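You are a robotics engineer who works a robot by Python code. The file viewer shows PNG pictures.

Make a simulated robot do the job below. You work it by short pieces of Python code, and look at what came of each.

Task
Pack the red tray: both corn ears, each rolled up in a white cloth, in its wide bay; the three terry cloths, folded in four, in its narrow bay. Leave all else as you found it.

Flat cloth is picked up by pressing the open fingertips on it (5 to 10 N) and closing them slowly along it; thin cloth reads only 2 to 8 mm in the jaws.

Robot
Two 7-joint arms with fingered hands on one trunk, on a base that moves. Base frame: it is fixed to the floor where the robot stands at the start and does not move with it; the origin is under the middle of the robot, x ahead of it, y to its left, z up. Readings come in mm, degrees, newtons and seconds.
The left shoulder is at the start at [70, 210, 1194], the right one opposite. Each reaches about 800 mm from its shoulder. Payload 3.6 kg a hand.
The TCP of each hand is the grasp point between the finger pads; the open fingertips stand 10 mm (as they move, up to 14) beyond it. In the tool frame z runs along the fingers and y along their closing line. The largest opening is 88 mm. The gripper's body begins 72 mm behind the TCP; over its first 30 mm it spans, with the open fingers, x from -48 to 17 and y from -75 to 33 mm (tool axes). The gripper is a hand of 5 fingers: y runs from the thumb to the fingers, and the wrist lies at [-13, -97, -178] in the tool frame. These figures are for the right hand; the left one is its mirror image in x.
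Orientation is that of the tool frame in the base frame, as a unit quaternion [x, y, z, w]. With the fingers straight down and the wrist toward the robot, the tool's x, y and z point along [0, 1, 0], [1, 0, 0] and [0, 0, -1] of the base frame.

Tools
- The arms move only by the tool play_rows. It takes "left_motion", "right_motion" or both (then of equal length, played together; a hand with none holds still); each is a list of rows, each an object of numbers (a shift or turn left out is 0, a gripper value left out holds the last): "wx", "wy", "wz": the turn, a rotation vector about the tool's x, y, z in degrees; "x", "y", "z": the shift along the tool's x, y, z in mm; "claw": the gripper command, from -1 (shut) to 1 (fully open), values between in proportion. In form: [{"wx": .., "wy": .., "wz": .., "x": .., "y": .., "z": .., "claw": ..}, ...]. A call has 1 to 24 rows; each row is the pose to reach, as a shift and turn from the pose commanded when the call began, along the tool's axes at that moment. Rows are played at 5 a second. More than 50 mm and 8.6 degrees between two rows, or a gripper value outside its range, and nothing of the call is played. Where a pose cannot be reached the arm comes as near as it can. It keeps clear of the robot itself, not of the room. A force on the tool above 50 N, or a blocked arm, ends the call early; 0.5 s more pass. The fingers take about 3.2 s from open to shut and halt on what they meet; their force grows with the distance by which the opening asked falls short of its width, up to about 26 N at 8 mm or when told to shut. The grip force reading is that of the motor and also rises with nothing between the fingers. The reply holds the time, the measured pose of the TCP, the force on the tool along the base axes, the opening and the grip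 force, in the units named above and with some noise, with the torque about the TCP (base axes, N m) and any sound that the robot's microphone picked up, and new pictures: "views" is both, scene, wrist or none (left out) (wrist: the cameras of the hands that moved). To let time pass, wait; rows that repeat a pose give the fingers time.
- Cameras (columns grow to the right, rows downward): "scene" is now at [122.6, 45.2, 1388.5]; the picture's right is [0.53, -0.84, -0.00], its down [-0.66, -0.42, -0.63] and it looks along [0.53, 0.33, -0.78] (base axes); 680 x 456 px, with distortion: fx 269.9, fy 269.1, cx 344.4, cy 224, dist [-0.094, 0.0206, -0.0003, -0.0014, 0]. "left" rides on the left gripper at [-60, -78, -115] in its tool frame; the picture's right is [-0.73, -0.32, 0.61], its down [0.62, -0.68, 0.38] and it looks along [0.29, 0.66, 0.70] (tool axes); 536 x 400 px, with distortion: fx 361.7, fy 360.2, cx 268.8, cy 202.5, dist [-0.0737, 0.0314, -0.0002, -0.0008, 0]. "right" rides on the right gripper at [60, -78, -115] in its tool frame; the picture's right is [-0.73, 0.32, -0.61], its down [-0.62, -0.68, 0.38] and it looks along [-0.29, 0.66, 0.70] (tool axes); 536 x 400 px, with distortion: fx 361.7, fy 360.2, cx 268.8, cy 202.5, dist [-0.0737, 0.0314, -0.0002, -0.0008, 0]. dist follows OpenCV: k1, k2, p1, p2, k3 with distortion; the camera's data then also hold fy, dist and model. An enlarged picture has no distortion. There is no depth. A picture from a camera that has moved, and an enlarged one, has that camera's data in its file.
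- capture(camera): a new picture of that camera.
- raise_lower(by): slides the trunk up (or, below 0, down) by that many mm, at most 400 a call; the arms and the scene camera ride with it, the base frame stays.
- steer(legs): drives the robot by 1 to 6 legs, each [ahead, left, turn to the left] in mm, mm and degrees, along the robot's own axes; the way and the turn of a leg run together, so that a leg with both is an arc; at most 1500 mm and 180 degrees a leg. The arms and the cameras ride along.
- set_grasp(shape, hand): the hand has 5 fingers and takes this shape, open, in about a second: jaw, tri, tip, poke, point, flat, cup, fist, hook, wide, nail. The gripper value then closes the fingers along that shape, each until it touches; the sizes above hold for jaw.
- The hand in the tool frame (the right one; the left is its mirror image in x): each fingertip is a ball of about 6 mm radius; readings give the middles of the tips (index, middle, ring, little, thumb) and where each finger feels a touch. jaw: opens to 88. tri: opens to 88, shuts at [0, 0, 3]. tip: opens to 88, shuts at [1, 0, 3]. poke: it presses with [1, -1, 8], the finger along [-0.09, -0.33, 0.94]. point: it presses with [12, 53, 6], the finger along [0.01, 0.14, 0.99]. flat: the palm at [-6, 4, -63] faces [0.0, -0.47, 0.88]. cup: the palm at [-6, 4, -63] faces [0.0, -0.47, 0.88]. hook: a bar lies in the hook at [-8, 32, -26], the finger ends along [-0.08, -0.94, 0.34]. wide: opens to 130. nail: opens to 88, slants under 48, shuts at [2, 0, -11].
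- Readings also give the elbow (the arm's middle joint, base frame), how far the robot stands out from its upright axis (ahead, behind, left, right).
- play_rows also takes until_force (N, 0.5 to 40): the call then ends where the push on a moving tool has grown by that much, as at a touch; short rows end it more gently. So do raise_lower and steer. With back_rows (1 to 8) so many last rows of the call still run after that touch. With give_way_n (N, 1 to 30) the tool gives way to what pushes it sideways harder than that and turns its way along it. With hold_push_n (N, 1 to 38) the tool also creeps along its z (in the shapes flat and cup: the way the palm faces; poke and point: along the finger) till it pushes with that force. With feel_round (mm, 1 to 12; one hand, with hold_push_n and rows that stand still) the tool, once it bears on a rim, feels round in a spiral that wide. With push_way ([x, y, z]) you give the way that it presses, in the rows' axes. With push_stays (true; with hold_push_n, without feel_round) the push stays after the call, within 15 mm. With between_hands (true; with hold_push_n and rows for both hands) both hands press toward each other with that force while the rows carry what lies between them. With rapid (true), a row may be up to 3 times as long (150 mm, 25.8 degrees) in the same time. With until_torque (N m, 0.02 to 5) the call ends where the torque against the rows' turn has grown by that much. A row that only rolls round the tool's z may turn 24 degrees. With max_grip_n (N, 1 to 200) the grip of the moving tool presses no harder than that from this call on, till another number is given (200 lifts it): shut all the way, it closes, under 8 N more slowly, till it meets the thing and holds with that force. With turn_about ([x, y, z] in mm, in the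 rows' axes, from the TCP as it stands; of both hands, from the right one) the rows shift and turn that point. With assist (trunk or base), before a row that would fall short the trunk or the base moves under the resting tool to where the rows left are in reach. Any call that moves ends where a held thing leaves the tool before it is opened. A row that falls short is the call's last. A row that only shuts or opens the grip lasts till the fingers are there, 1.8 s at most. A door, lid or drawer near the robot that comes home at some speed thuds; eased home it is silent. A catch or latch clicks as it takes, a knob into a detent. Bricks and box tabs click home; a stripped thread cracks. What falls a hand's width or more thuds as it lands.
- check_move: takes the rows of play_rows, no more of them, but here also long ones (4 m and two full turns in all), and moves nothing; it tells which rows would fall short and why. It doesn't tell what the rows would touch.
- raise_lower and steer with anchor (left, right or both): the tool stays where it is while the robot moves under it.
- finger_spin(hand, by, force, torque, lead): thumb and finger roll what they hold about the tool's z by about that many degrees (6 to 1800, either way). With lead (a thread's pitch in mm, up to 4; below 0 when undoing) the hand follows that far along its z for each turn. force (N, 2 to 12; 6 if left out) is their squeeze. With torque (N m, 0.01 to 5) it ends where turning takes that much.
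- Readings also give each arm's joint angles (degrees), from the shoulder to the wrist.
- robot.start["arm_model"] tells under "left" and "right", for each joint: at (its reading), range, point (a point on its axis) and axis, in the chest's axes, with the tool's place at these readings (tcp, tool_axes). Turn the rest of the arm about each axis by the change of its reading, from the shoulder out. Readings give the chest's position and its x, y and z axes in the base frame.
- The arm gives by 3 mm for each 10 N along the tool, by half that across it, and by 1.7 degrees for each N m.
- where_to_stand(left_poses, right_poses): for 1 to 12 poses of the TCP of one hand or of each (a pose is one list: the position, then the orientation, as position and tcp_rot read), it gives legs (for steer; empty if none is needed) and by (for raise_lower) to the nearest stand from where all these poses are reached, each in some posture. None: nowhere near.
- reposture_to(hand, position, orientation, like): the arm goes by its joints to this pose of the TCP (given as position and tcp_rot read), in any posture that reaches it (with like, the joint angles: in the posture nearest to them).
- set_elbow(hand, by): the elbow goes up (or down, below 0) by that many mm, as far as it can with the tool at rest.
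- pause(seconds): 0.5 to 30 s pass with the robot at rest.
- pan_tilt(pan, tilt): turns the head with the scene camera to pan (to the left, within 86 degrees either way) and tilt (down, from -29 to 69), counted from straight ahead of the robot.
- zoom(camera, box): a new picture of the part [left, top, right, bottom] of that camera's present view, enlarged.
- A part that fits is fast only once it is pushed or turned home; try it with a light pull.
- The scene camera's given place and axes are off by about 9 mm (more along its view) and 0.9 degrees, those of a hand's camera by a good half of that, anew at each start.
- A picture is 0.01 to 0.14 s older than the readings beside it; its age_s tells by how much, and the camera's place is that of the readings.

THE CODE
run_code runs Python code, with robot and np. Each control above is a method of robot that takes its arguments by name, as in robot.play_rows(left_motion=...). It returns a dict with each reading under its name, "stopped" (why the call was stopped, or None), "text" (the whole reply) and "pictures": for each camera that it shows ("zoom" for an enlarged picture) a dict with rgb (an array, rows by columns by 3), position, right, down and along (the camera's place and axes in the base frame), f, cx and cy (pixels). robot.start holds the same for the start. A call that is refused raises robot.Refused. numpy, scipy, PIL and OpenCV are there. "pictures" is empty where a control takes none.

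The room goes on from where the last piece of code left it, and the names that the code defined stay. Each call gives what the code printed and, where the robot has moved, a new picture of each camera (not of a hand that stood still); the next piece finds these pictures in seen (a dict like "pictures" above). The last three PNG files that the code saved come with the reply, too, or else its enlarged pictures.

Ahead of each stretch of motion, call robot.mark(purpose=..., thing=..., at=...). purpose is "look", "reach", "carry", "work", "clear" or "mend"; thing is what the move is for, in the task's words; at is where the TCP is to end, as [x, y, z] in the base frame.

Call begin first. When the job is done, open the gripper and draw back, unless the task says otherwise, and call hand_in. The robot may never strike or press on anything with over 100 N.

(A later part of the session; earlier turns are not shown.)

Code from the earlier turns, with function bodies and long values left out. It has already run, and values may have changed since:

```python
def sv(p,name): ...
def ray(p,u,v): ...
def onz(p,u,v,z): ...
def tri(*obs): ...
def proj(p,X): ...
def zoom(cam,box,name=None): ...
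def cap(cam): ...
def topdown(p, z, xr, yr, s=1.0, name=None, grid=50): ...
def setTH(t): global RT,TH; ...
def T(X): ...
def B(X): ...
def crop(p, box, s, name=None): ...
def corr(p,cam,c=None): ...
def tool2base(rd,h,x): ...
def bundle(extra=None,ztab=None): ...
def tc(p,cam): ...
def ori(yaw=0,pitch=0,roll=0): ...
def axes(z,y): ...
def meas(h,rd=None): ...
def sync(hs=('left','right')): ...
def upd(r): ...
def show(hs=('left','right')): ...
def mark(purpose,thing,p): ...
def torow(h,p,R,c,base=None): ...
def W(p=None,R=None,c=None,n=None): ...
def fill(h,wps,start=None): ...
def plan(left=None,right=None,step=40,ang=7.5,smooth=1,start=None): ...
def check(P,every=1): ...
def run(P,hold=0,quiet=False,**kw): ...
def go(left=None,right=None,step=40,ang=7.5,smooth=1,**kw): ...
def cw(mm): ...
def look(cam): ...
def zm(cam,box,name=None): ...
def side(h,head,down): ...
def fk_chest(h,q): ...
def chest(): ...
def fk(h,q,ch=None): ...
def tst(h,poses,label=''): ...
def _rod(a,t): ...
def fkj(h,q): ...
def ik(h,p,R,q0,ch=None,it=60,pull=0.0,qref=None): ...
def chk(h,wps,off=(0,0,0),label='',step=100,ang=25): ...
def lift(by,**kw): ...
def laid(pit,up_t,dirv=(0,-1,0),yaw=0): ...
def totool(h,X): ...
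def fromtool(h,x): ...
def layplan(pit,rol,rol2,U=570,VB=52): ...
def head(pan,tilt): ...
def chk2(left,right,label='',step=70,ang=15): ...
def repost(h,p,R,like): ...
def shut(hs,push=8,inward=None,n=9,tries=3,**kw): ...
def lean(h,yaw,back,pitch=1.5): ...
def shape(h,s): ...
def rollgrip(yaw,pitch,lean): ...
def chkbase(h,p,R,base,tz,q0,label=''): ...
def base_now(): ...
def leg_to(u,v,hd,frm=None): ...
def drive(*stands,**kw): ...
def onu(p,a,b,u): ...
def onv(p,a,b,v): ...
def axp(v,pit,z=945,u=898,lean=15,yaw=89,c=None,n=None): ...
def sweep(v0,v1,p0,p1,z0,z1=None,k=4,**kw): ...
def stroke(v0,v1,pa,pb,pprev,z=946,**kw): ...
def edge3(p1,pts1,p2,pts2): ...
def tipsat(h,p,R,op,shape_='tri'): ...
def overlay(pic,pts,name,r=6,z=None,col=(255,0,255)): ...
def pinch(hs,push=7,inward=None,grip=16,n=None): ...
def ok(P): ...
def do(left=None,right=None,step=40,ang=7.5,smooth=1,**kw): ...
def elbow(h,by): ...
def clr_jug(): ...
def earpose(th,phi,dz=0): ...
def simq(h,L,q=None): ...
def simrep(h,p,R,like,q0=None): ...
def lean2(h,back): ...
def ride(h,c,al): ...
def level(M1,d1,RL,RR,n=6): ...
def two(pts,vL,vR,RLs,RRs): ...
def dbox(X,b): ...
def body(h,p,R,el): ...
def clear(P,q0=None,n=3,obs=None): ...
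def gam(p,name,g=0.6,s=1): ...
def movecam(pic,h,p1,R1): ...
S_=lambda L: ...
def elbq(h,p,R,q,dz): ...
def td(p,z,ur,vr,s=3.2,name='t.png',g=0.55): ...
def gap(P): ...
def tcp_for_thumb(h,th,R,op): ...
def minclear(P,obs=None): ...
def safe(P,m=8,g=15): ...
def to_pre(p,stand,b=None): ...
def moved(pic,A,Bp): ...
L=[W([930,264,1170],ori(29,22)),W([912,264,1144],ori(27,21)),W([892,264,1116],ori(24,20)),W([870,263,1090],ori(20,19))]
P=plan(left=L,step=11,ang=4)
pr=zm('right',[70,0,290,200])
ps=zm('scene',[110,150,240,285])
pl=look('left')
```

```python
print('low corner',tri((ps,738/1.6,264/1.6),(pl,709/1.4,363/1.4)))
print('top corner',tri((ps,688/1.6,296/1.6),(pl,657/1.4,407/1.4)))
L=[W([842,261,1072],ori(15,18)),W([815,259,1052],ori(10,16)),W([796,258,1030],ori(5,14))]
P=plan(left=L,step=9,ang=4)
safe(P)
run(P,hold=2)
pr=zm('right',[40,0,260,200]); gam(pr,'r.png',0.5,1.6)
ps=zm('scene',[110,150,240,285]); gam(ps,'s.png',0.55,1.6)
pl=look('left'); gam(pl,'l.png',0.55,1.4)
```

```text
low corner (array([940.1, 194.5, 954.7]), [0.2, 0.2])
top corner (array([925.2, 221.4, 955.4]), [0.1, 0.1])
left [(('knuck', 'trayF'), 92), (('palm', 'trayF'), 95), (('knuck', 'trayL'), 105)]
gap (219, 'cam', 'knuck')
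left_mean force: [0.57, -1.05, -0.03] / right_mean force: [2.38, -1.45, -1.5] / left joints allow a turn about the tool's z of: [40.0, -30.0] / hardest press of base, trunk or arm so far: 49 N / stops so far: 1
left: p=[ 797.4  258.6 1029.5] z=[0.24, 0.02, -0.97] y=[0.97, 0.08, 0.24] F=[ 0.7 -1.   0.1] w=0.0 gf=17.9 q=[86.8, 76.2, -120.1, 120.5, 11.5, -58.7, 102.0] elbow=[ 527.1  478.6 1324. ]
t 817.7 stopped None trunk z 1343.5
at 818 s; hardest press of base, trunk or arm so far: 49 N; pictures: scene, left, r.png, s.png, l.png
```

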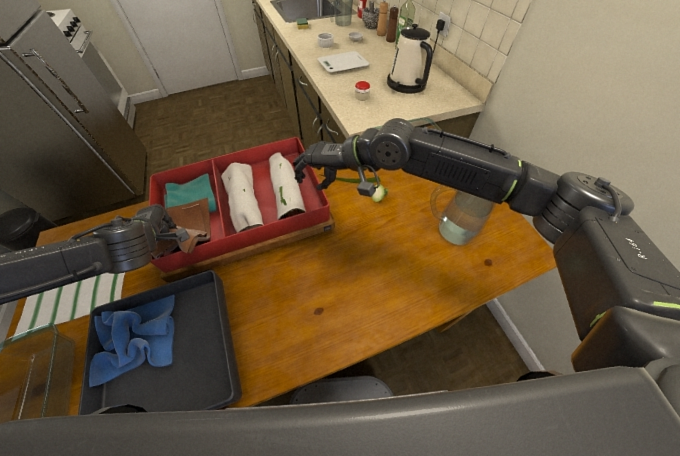

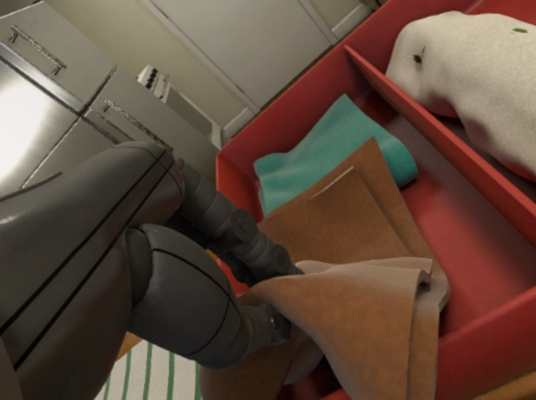

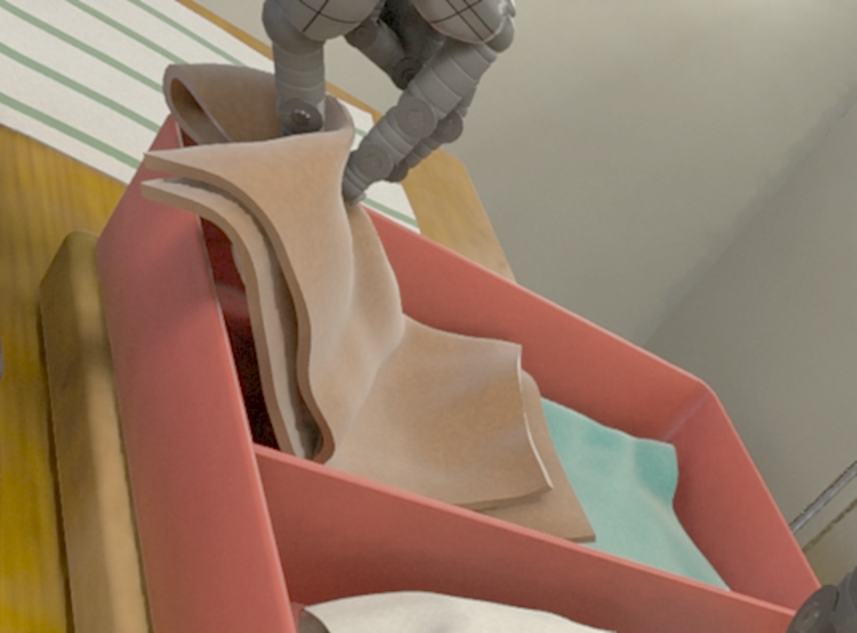

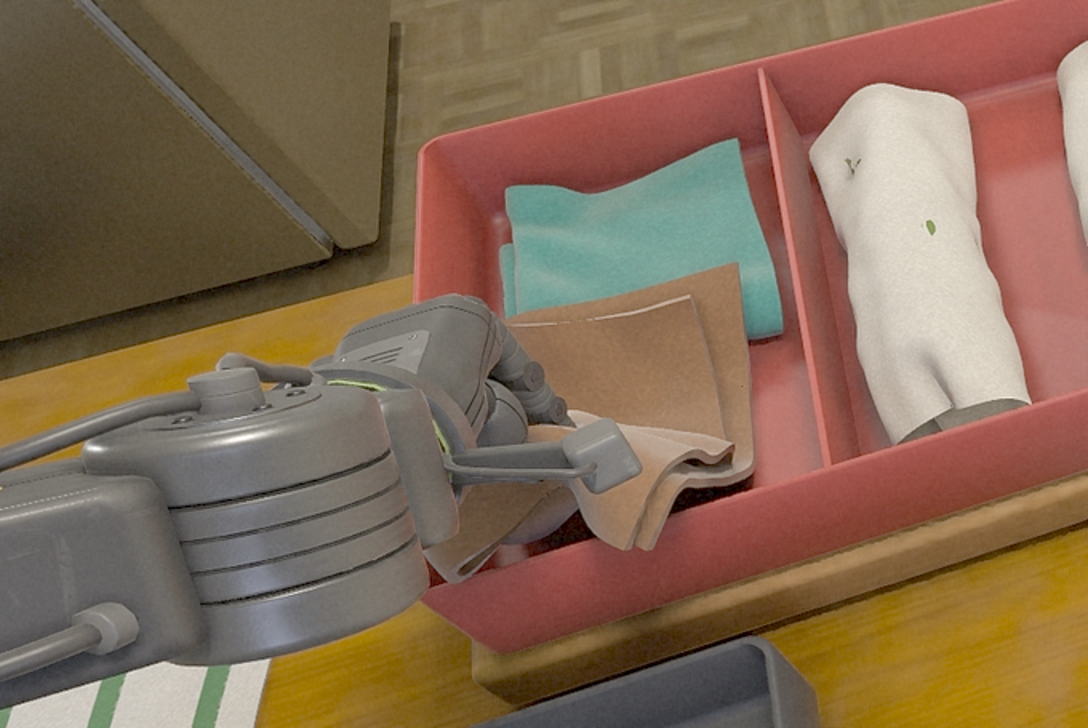

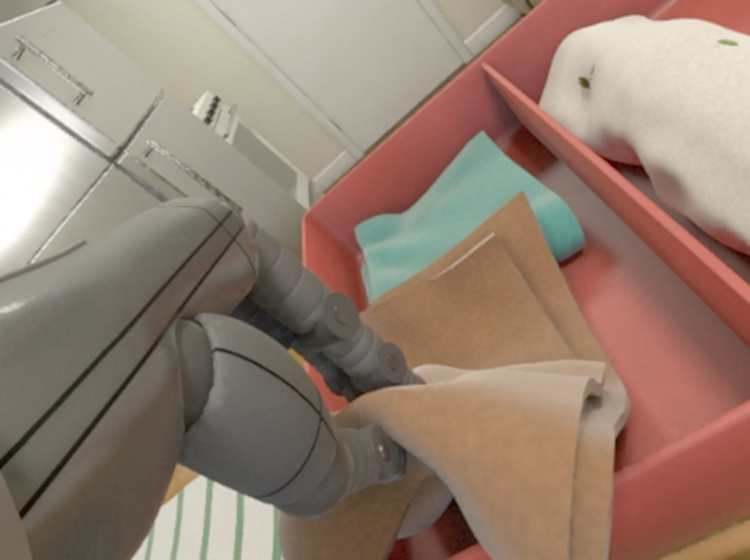

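```python
L=[W([822,260,1026],ori(4,12)),W([856,262,1008],ori(3,8)),W([884,263,988],ori(2,4)),W([902,263,974],ori(2,0))]
P=plan(left=L,step=10,ang=4)
safe(P)
run(P,hold=2)
pr=zm('right',[60,20,260,200]); gam(pr,'r.png',0.5,1.6)
ps=zm('scene',[125,165,240,275]); gam(ps,'s.png',0.55,1.6)
pl=look('left'); gam(pl,'l.png',0.55,1.4)
```

```text
left [(('knuck', 'trayL'), 55), (('palm', 'trayL'), 69), (('palm', 'trayF'), 76)]
gap (250, 'cam', 'knuck')
left_mean force: [-0.01, -0.31, -0.33] / right_mean force: [2.16, -1.46, -1.54] / left joints allow a turn about the tool's z of: [20.0, -100.0] / hardest press of base, trunk or arm so far: 49 N / stops so far: 1
left: p=[903.1 263.4 973.3] z=[0.0, 0.0, -1.0] y=[1.0, 0.03, 0.0] F=[-0.5 -0.3 -0.1] w=0.0 gf=18.0 q=[86.5, 56.8, -121.7, 81.6, 48.0, -35.2, 75.8] elbow=[ 599.5  406.6 1317. ]
t 820.9 stopped None trunk z 1343.1
at 821 s; hardest press of base, trunk or arm so far: 49 N; pictures: scene, left, r.png, s.png, l.png
```

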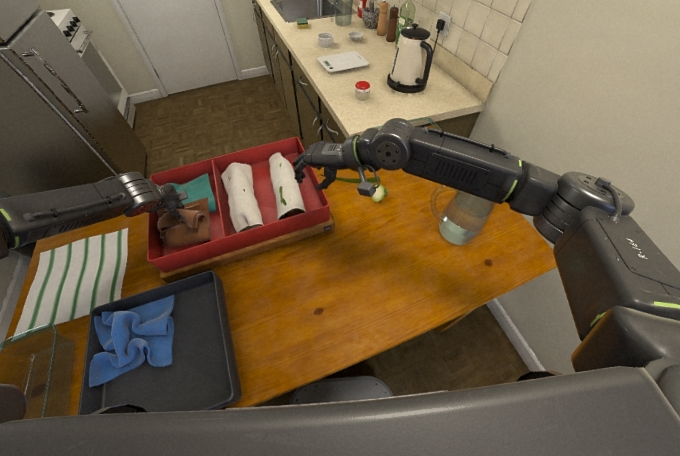

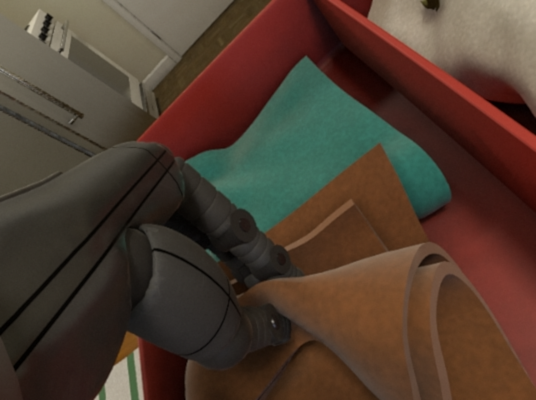

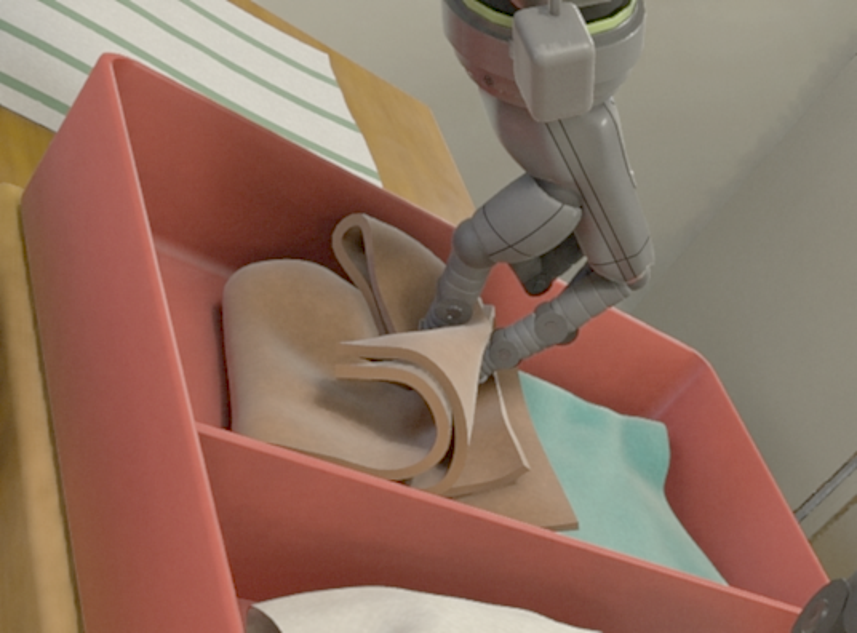

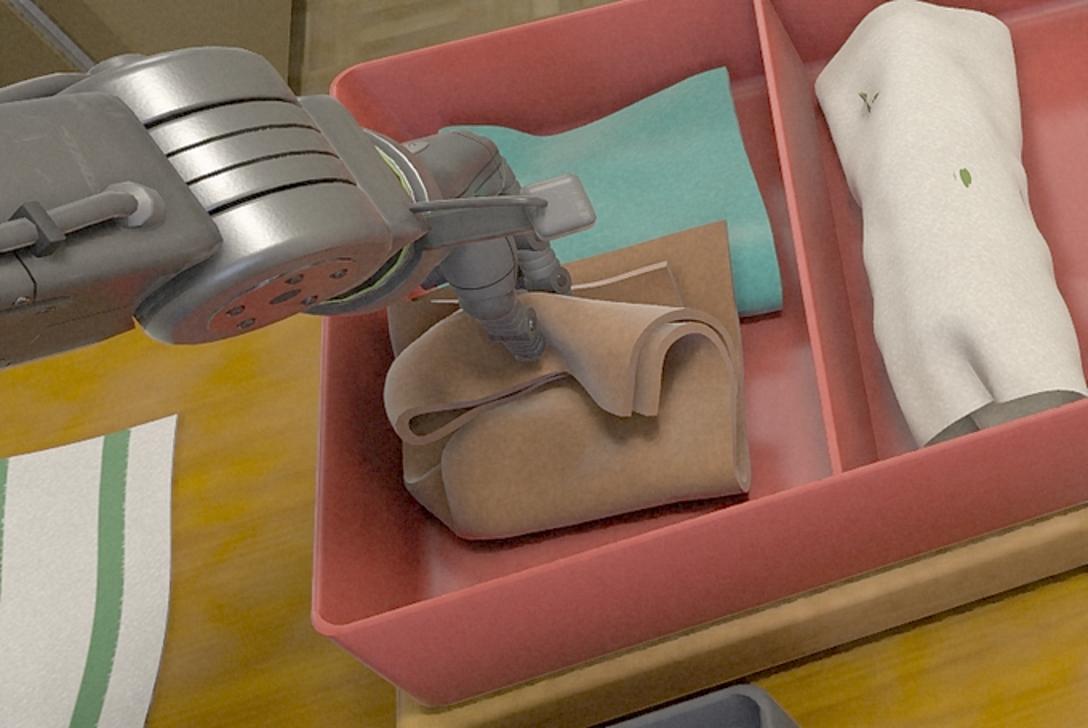

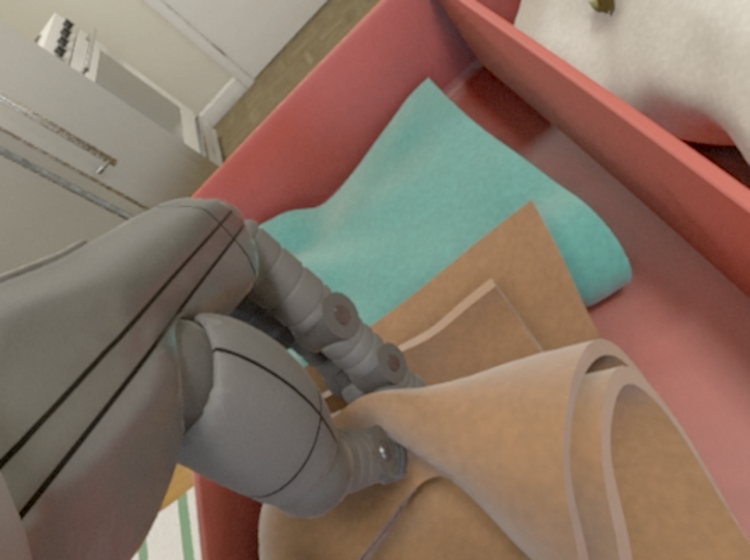

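```python
R0=ori(2,0)
L=[W([902,263,975],R0,cw(40),n=8),W([912,263,1000],R0,cw(44),n=3),W([935,263,1035],ori(2,4),cw(44),n=4)]
P=plan(left=L,step=10,ang=4)
safe(P)
mark('clear','brown terry cloth',[935,263,1035])
run(P,hold=3)
pr=zm('right',[60,20,260,200]); gam(pr,'r.png',0.5,1.6)
ps=zm('scene',[125,165,240,275]); gam(ps,'s.png',0.55,1.6)
pl=look('left'); gam(pl,'l.png',0.55,1.4)
```

```text
left [(('knuck', 'trayL'), 55), (('palm', 'trayL'), 69), (('palm', 'trayF'), 83)]
gap (264, 'cam', 'knuck')
left_mean force: [0.38, -0.72, -0.28] / right_mean force: [2.23, -1.47, -1.65] / left joints allow a turn about the tool's z of: [20.0, -90.0] / hardest press of base, trunk or arm so far: 49 N / stops so far: 1
left: p=[ 936.2  263.4 1033.9] z=[0.07, 0.01, -1.0] y=[1.0, 0.03, 0.07] F=[ 0.2 -0.9 -0.2] w=42.7 gf=0.2 q=[92.1, 57.7, -119.1, 80.9, 52.5, -38.0, 68.8] elbow=[ 599.   408.8 1336. ]
t 825.9 stopped None trunk z 1343.1
at 826 s; hardest press of base, trunk or arm so far: 49 N; pictures: scene, left, r.png, s.png, l.png
```

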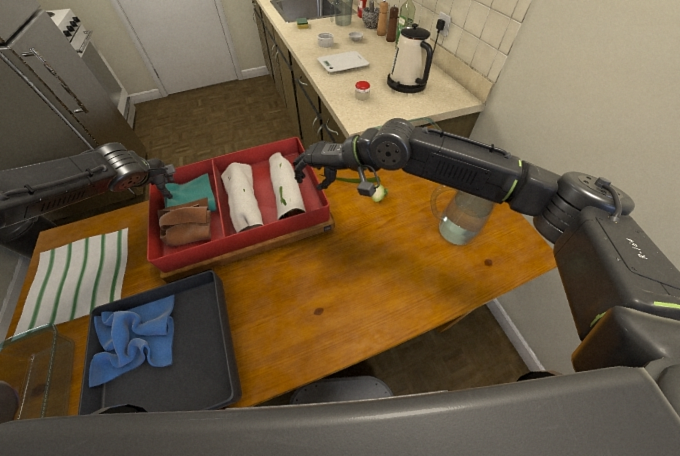

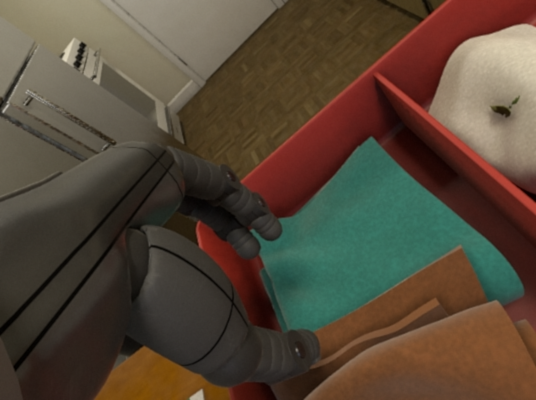

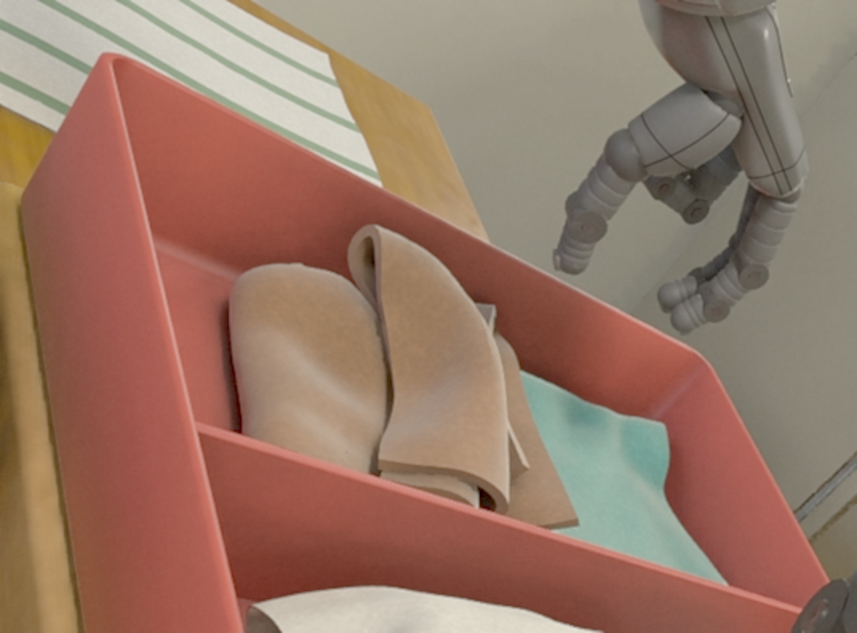

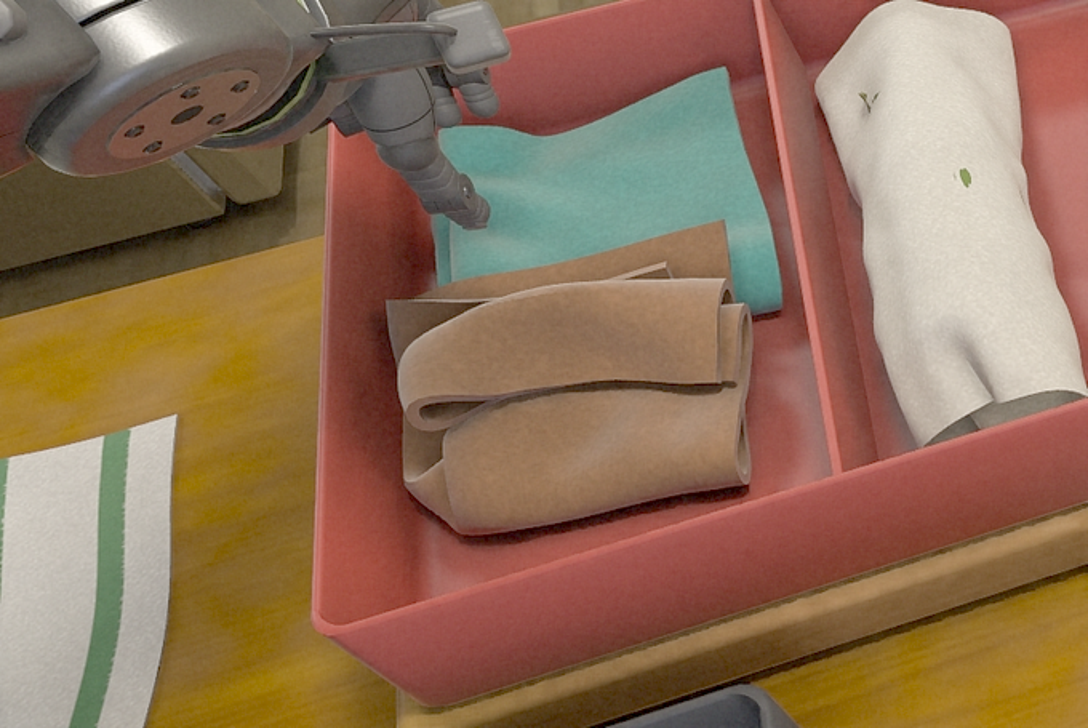

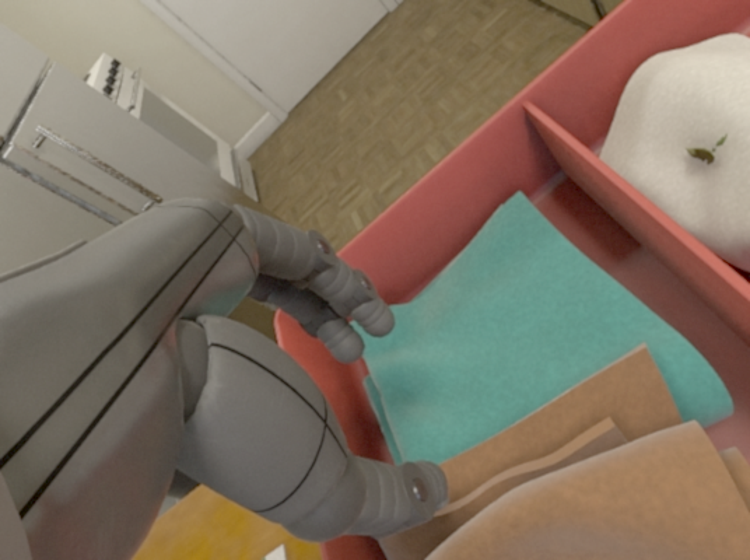

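```python
S_=[(722,384),(680,384),(620,381),(560,388),(500,395),(470,403),(420,410)]
R_=[(380,468),(385,430),(392,400),(388,350),(380,300),(378,260),(372,235)]
print('hem edge',edge3(ps,[(u/1.6,v/1.6) for u,v in S_],pr,[(u/1.6,v/1.6) for u,v in R_]))
print('corner',tri((ps,722/1.6,384/1.6),(pr,380/1.6,468/1.6)))
print('spine loop',tri((ps,425/1.6,418/1.6),(pr,366/1.6,250/1.6)))
print('hem fold R',tri((ps,724/1.6,281/1.6),(pr,500/1.6,488/1.6)))
print('low corner',tri((ps,725/1.6,222/1.6),(pr,578/1.6,523/1.6)))
print('low spine',tri((ps,387/1.6,301/1.6),(pr,494/1.6,306/1.6)))
print('fold2 left',tri((ps,462/1.6,520/1.6),(pr,240/1.6,285/1.6)))
z1=zm('right',[110,60,200,150]); gam(z1,'r.png',0.5,2)
z2=zm('scene',[155,195,215,250]); gam(z2,'s.png',0.5,2)
```

```text
hem edge [(array([859.9, 206.3, 946.8]), 2.2), (array([876.8, 228.4, 931.7]), 0.3), (array([881.2, 249.9, 938.3]), 0.0), (array([898.8, 280.5, 924.4]), 0.0), (array([912.1, 309.6, 915.4]), 0.0), (array([932. , 333.3, 893.6]), 0.0), (array([939.5, 356.9, 889.6]), 0.0)]
corner (array([859.9, 206.3, 946.8]), [2.2, 2.2])
spine loop (array([865.5, 312.1, 968.4]), [2.3, 2.3])
hem fold R (array([897.8, 195. , 965.1]), [0.8, 0.8])
low corner (array([935.6, 192.8, 962.7]), [1.8, 1.8])
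low spine (array([940.2, 331.7, 961.8]), [1.4, 1.4])
fold2 left (array([837.8, 317.4, 929.3]), [0.4, 0.4])
at 826 s; hardest press of base, trunk or arm so far: 49 N; pictures: r.png, s.png
```

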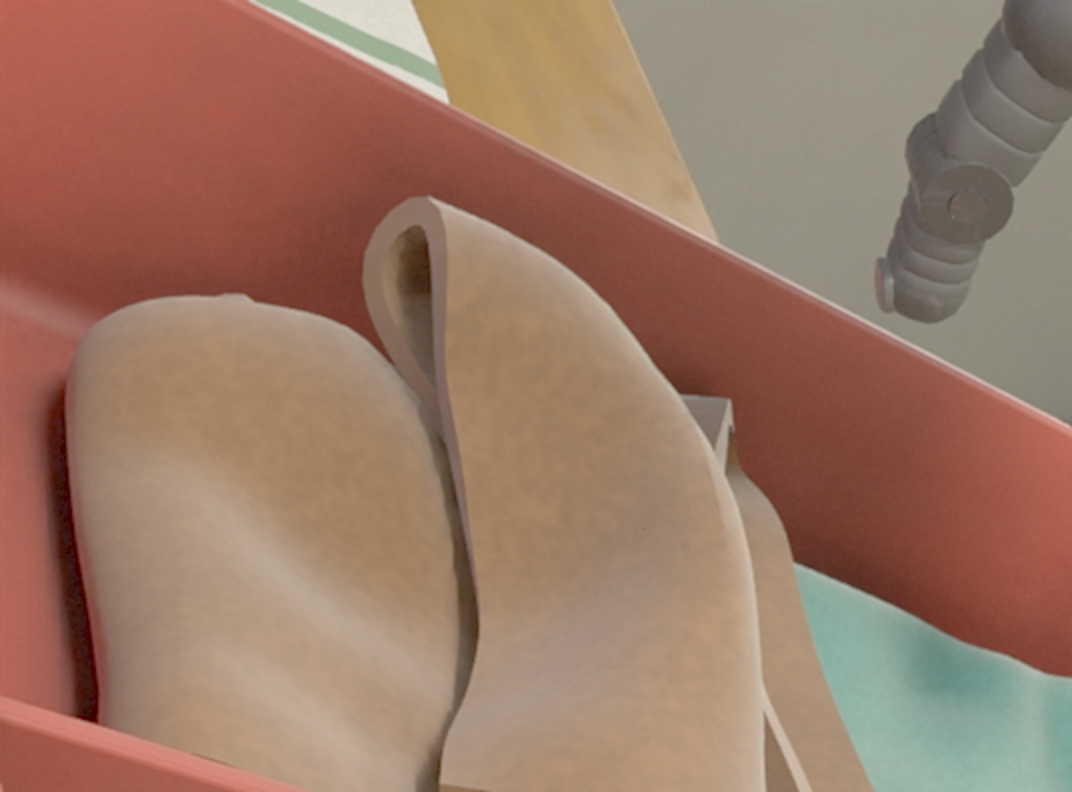

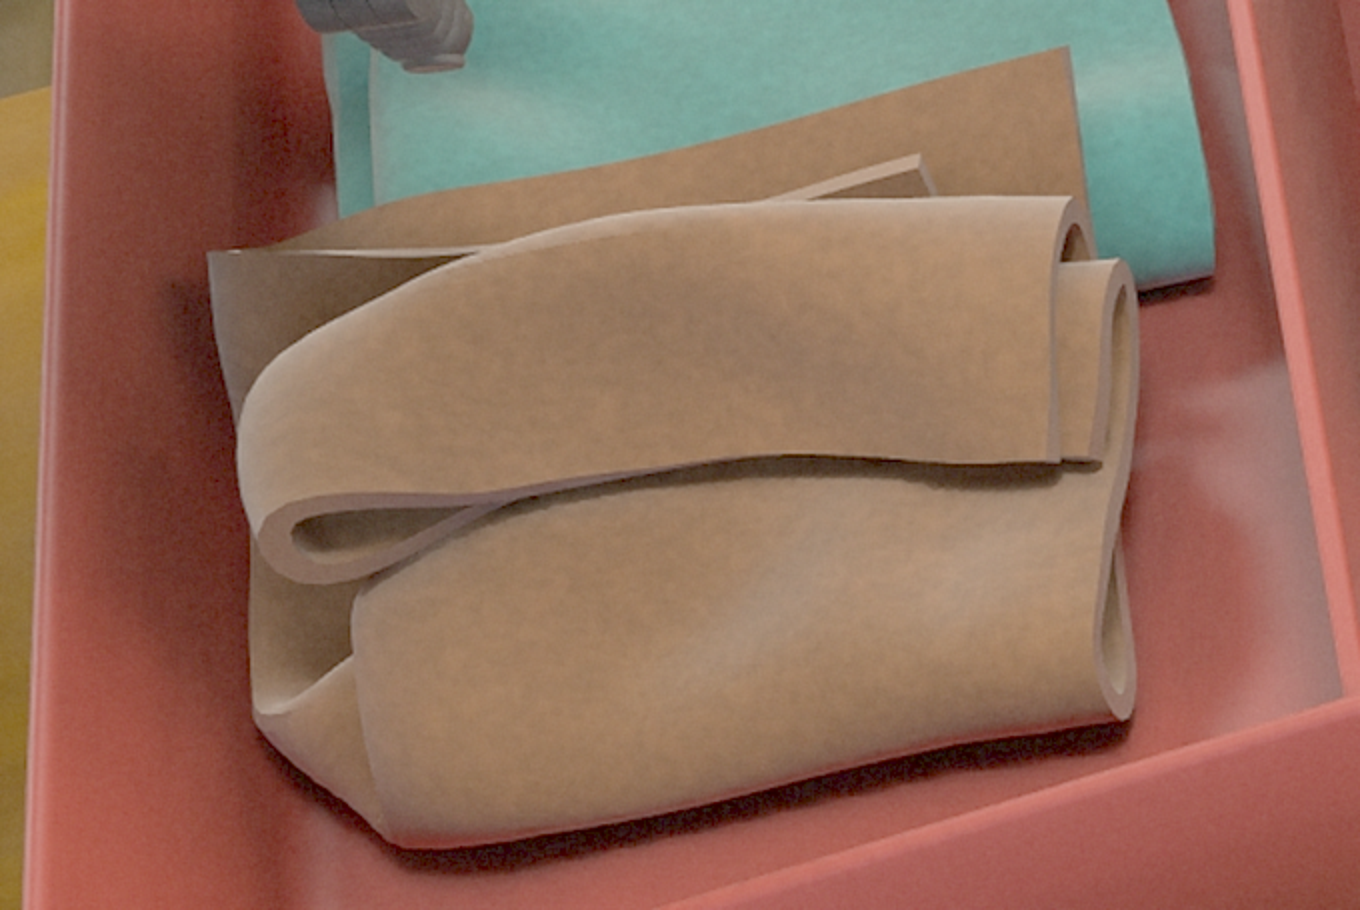

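```python
Rh=ori(0,30); op=80
pts=[([846,308,1005],66,None),([843,309,959],op,4),([868,309,959],op,3),([884,307,976],op,2),([902,303,993],op,2),([928,299,999],op,2),([958,295,996],op,3)]
ws=[W(tcp_for_thumb('left',t,Rh,o),Rh,cw(o),n=n) for t,o,n in pts]
P=plan(left=ws,step=20,ang=5)
safe(P); print([s[0].round(0) for s in simq('left',P['left'])][::5]); print(tipsat('left',ws[-1]['p'],Rh,op))
mark('mend','brown terry cloth',ws[-1]['p'])
run(P,hold=3)
pr=zm('right',[60,20,260,200]); gam(pr,'r.png',0.5,1.6)
ps=zm('scene',[135,165,240,265]); gam(ps,'s.png',0.55,1.6)
```

```text
left [(('palm', 'trayL'), 35), (('palm', 'trayF'), 41), (('knuck', 'trayL'), 42)]
gap (269, 'cam', 'knuck')
[array([  91.,   62., -119.,   87.,   39.,  -37.,   79.]), array([  74.,   75., -112.,  101.,  -16.,  -43.,  118.]), array([  69.,   69., -112.,   93.,  -23.,  -42.,  126.]), array([  74.,   66., -111.,   87.,  -15.,  -37.,  120.]), array([  76.,   59., -111.,   74.,  -10.,  -30.,  118.])]
[[1038.2  288.6 1041.9]
 [1038.2  303.  1041.9]
 [ 958.   295.   996. ]]
left joints allow a turn about the tool's z of: [30.0, -110.0] / hardest press of base, trunk or arm so far: 49 N / stops so far: 1
left_mean force: [1.31, -1.87, 0.6] / right_mean force: [2.63, -1.36, -1.59] / left joints allow a turn about the tool's z of: [80.0, -110.0] / hardest press of base, trunk or arm so far: 49 N / stops so far: 1
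left: p=[ 997.3  295.1 1020.9] z=[0.5, -0.0, -0.87] y=[0.87, -0.0, 0.5] F=[ 0.4 -2.3  0.6] w=81.4 gf=0.0 q=[75.3, 56.8, -110.0, 70.2, -9.9, -28.3, 117.5] elbow=[ 594.1  406.  1286. ]
t 831.4 stopped None trunk z 1344.0
at 831 s; hardest press of base, trunk or arm so far: 49 N; pictures: scene, left, r.png, s.png
```

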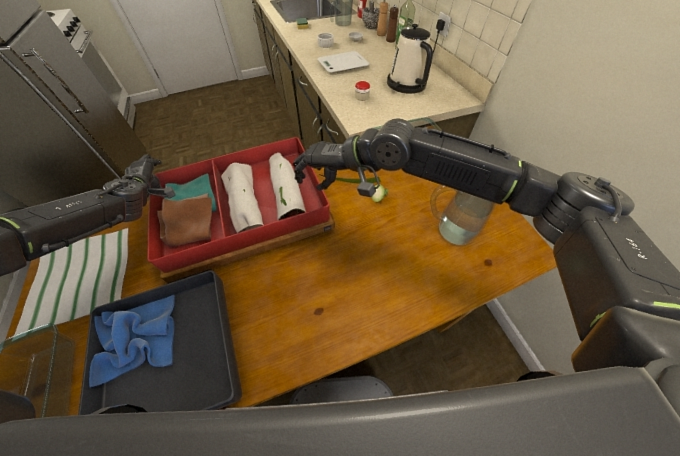

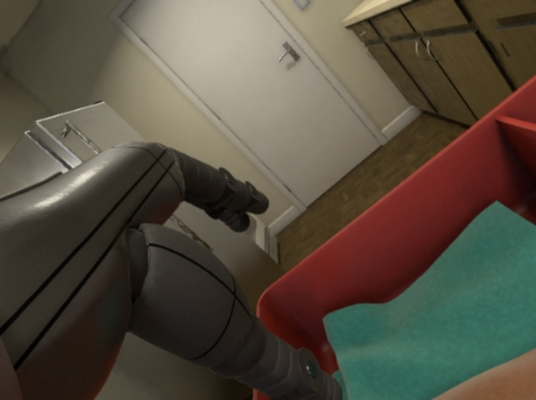

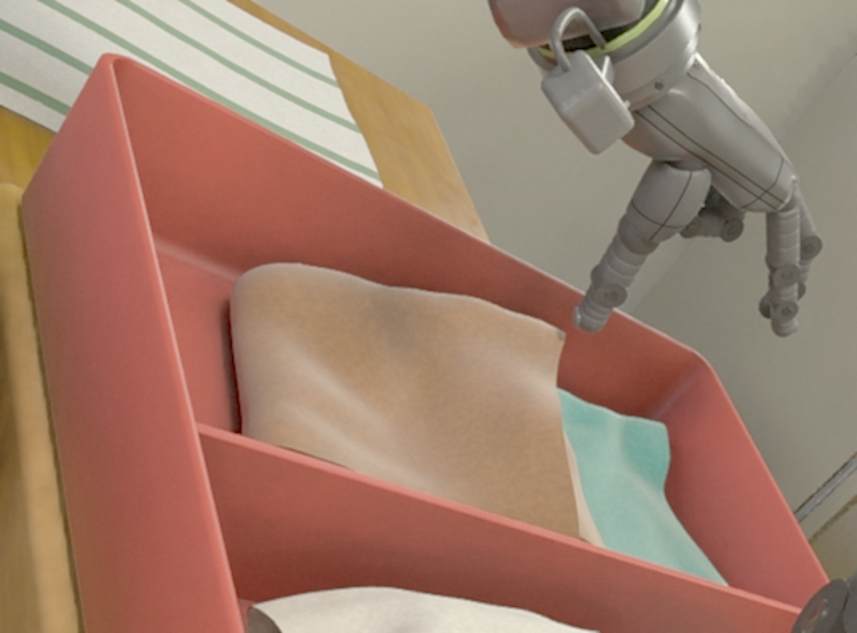

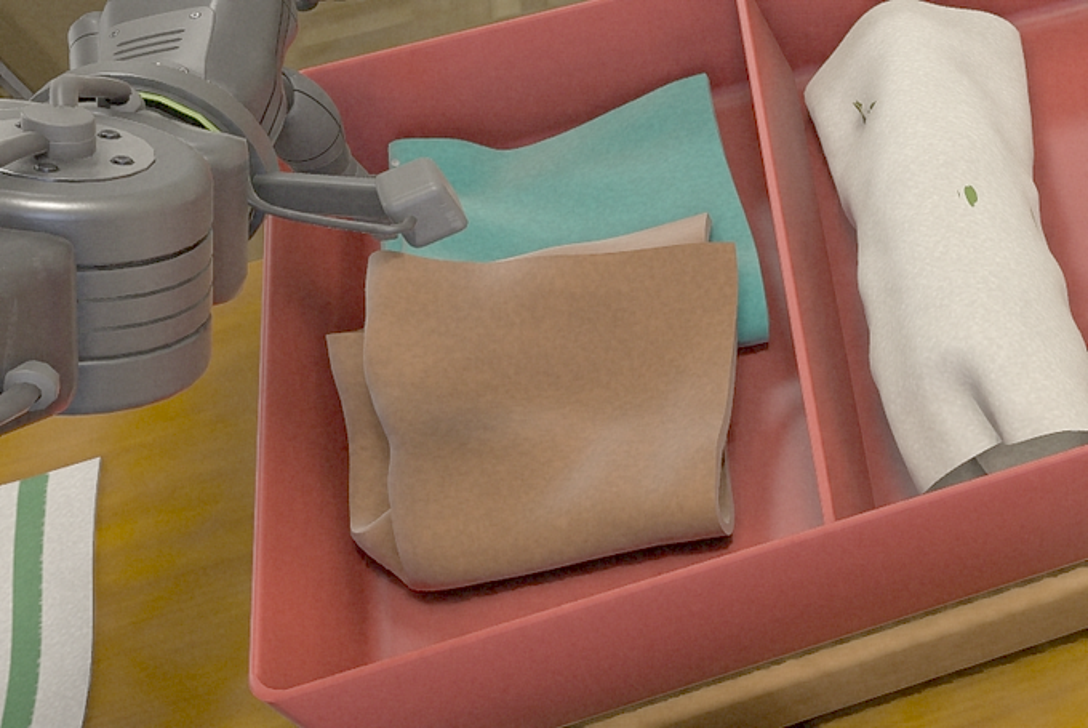

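```python
print('top spine',tri((ps,372/1.6,253/1.6),(pr,564/1.6,333/1.6)))
print('top corner (ray z)',[onz(ps,735/1.6,243/1.6,z).round() for z in (955,965,975)])
print('top edge',edge3(pr,[(556/1.6,385/1.6),(566/1.6,440/1.6),(575/1.6,500/1.6),(579/1.6,535/1.6)],ps,[(372/1.6,253/1.6),(480/1.6,262/1.6),(560/1.6,254/1.6),(735/1.6,243/1.6)]))
print('green far L',tri((ps,391/1.6,140/1.6),(pr,666/1.6,421/1.6)))
pl=look('left')
print('green far L',tri((ps,391/1.6,140/1.6),(pl,326,316)),'far R',tri((ps,706/1.6,73/1.6),(pl,497,202)))
print('2nd corner',[onz(ps,708/1.6,213/1.6,z).round() for z in (955,965,975)])
td(ps,950,(760,1100),(150,360),s=2.6)
pb=zm('scene',[60,255,260,420]); gam(pb,'s.png',0.6,1.5)
```

```text
top spine (array([962. , 310.2, 976.2]), [1.4, 1.4])
top corner (ray z) [array([938., 184., 955.]), array([928., 181., 965.]), array([918., 178., 975.])]
top edge [(array([967.4, 295.9, 958.7]), 0.0), (array([1024.8,  332.3,  911. ]), 0.0), (array([1096.9,  373.9,  848.4]), 0.0), (array([1143.8,  398.5,  806.1]), 0.1)]
green far L (array([1050.2,  316. ,  954.2]), [1.5, 1.5])
green far L (array([1068.1,  323.8,  938.1]), [1.1, 1.1]) far R (array([1059.6,  192.6,  940.5]), [0.0, 0.0])
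2nd corner [array([958., 193., 955.]), array([948., 190., 965.]), array([937., 187., 975.])]
at 831 s; hardest press of base, trunk or arm so far: 49 N; pictures: t.png, s.png
```

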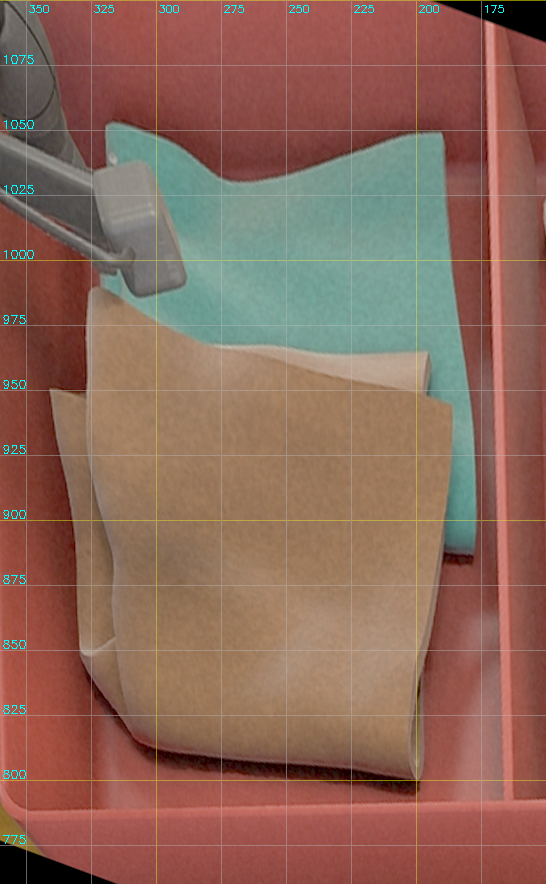

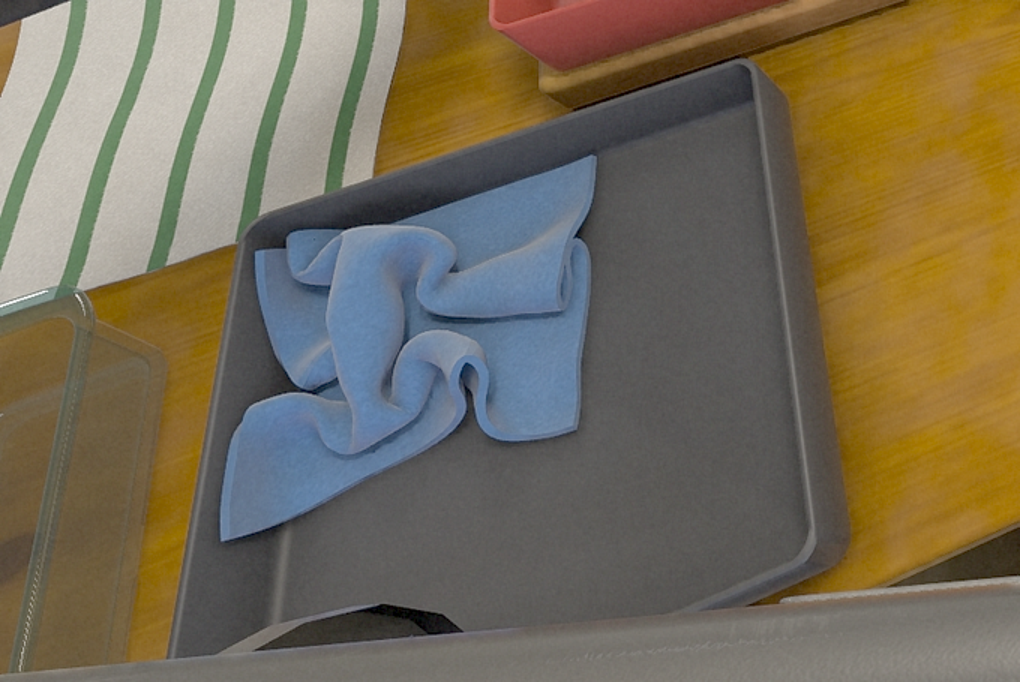

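```python
pbA=zm('scene',[80,285,190,395]); gam(pbA,'s.png',0.6,2)
td(pbA,877,(480,740),(300,540),s=3.6)
for nm,(u,v) in dict(NL=(222,540),NR=(577,430),FR=(597,157),FL=(255,251)).items():
    print(nm,[onz(pb,u/1.5,v/1.5,z).round() for z in (876,895,914)])
```

```text
NL [array([554., 527., 876.]), array([548., 511., 895.]), array([542., 496., 914.])]
NR [array([543., 343., 876.]), array([537., 333., 895.]), array([532., 323., 914.])]
FR [array([713., 331., 876.]), array([703., 322., 895.]), array([692., 312., 914.])]
FL [array([724., 538., 876.]), array([713., 522., 895.]), array([702., 507., 914.])]
at 831 s; hardest press of base, trunk or arm so far: 49 N; pictures: s.png, t.png
```

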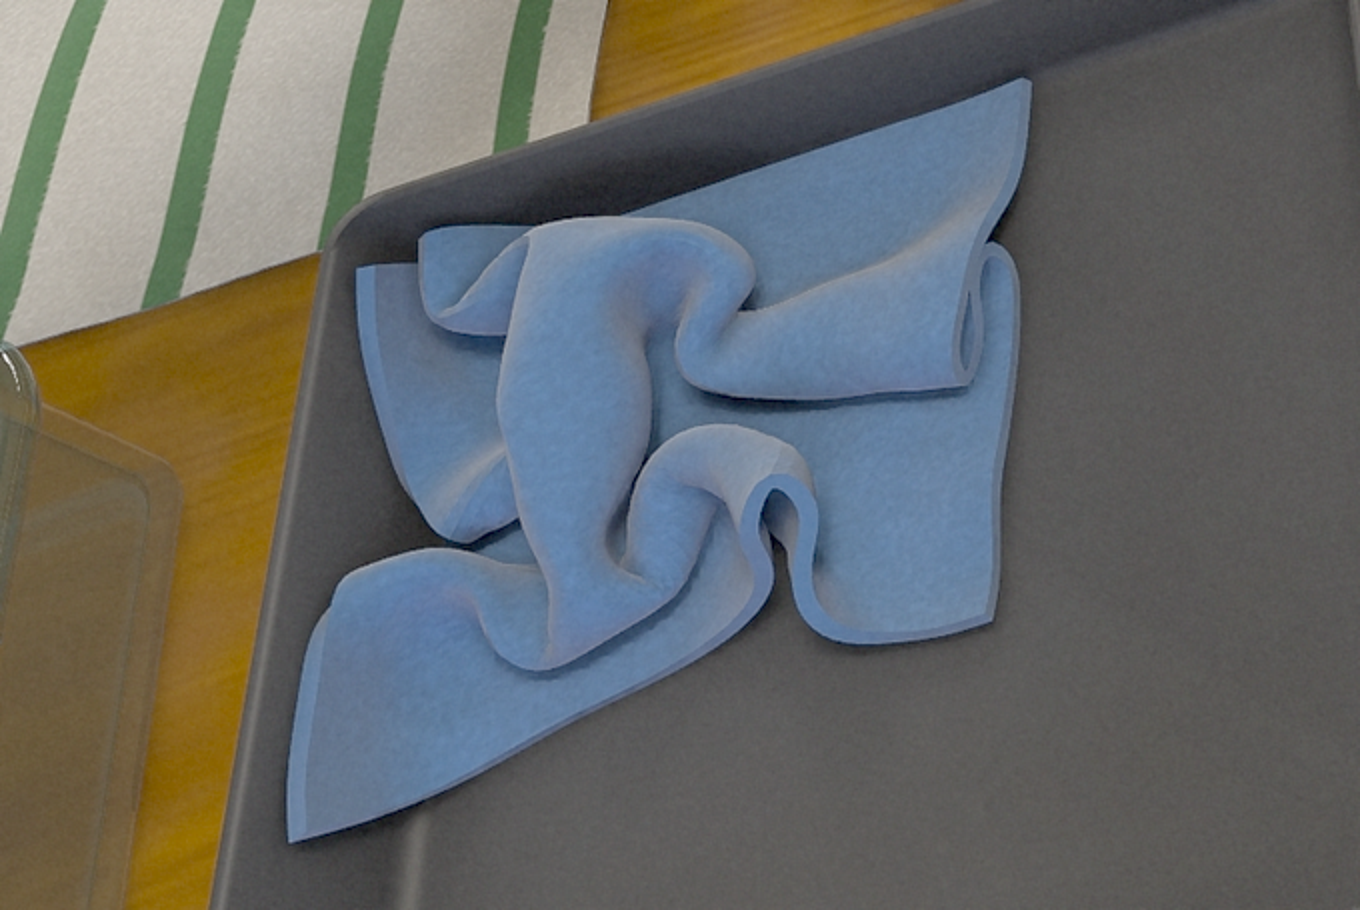

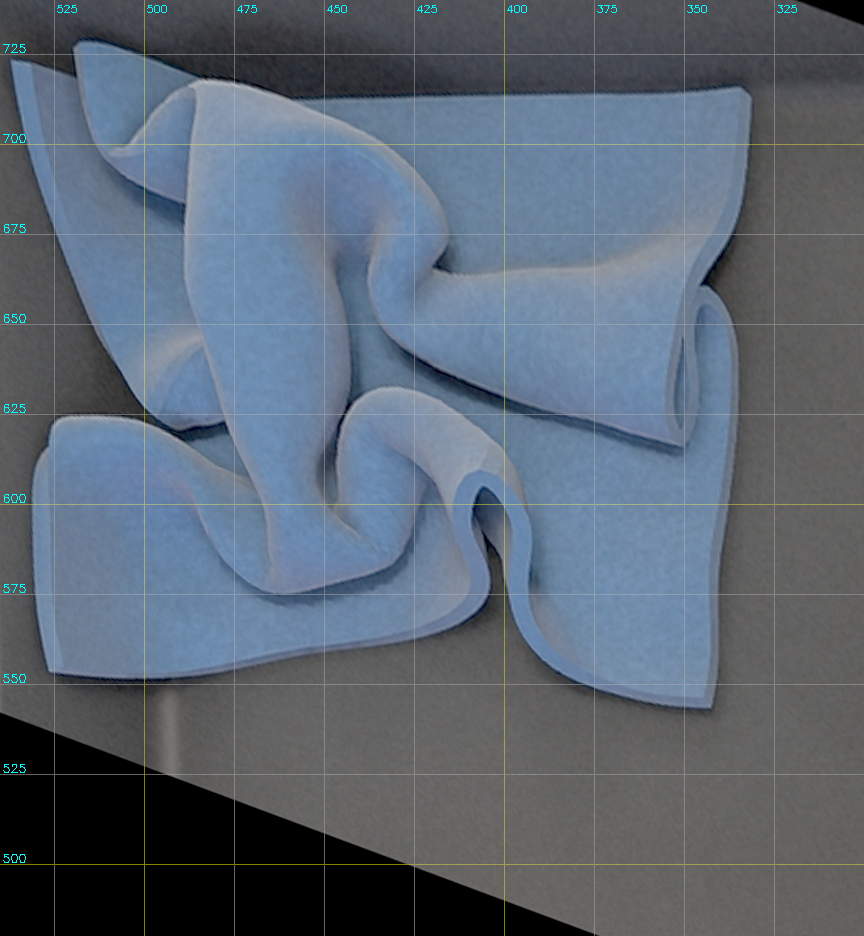

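```python
sc=look('scene'); gam(sc,'s.png',0.6,1.8)
for u,v in [(14,265),(3,280),(25,248)]: print(onz(sc,u,v,0).round())
standB=(95,290,0)
chB=(np.array([standB[0],standB[1],1344.]),np.eye(3))
pL,dy=to_pre([520,540,1100],standB); pR,_=to_pre([560,355,985],standB); print(pL,pR,dy)
RLp=ori(dy+0,20); RRp=ori(dy-5,3)
P=plan(left=[W([930,270,1085],ori(-3,27),cw(50)),W(pL,RLp,cw(28))],right=[W([720,-60,1075],ori(25,15),cw(28)),W(pR,RRp,cw(28))],step=35)
try: safe(P)
except AssertionError as e: print('X',e)
qs={h:simq(h,P[h])[-1] for h in P}
for h in P: print(h,qs[h][0].round(0),qs[h][1],qs[h][2].round())
q=qs['right'][0]
for p,R in [([564,360,885],ori(-5,1.5)),([555,300,940],ori(0,12)),([540,190,975],ori(5,20,10))]:
    q,e,pts=ik('right',p,R,q,ch=chB); print('R',p,q.round(0),round(e,1),pts[3].round())
q=qs['left'][0]
for p,R in [([540,450,960],ori(10,10)),([550,435,885],ori(20,1.5)),([550,435,885],ori(35,1.5))]:
    q,e,pts=ik('left',p,R,q,ch=chB); print('L',p,q.round(0),round(e,1),pts[3].round())
```

```text
[1795. 1858.    0.]
[1691. 1889.    0.]
[1925. 1827.    0.]
[ 705.1  164.5 1100. ] [691.9 -24.3 985. ] -16.2
left [(('palm', 'trayL'), 93), (('knuck', 'trayL'), 98), (('heel', 'trayL'), 106)]
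right [(('knuck', 'trayF'), 88), (('knuck', 'trayR'), 104), (('knuck', 'rolls'), 105)]
gap (65, 'cam', 'cam')
CHECK 11 ['left hand would fall short: row 11 (row 11: joint 4 at its end (1 is at the shoulder); short by 5.0 mm and 0.0 degrees; the last pose is in reach with the trunk moved by 50.0 mm; with assist the robot looks for a place from which the rows are in reach)']
X reach
left [  86.   81. -115.  144.    4.  -62.   92.] 5.007191313648347 [ 510.  491. 1325.]
right [  80.    4. -115.   98.   37.  -81.  115.] 0.015115780637875139 [ 527. -257. 1279.]
R [564, 360, 885] [  69.   -1. -121.   80.   30.  -70.  116.] 0.0 [ 444.  112. 1220.]
R [555, 300, 940] [  77.   10. -126.  103.   17.  -79.  124.] 0.0 [ 458.   49. 1260.]
R [540, 190, 975] [  84.   36. -138.  123.  -13.  -70.  134.] 0.0 [ 420.  -85. 1297.]
L [540, 450, 960] [  70.   45. -116.  122.    7.  -79.  113.] 0.0 [ 381.  698. 1253.]
L [550, 435, 885] [  63.   35. -113.  104.   16.  -75.  118.] 0.0 [ 396.  655. 1214.]
L [550, 435, 885] [  72.   27. -123.  101.   29.  -80.  136.] 0.0 [ 429.  617. 1239.]
at 831 s; hardest press of base, trunk or arm so far: 49 N; pictures: scene, s.png
```

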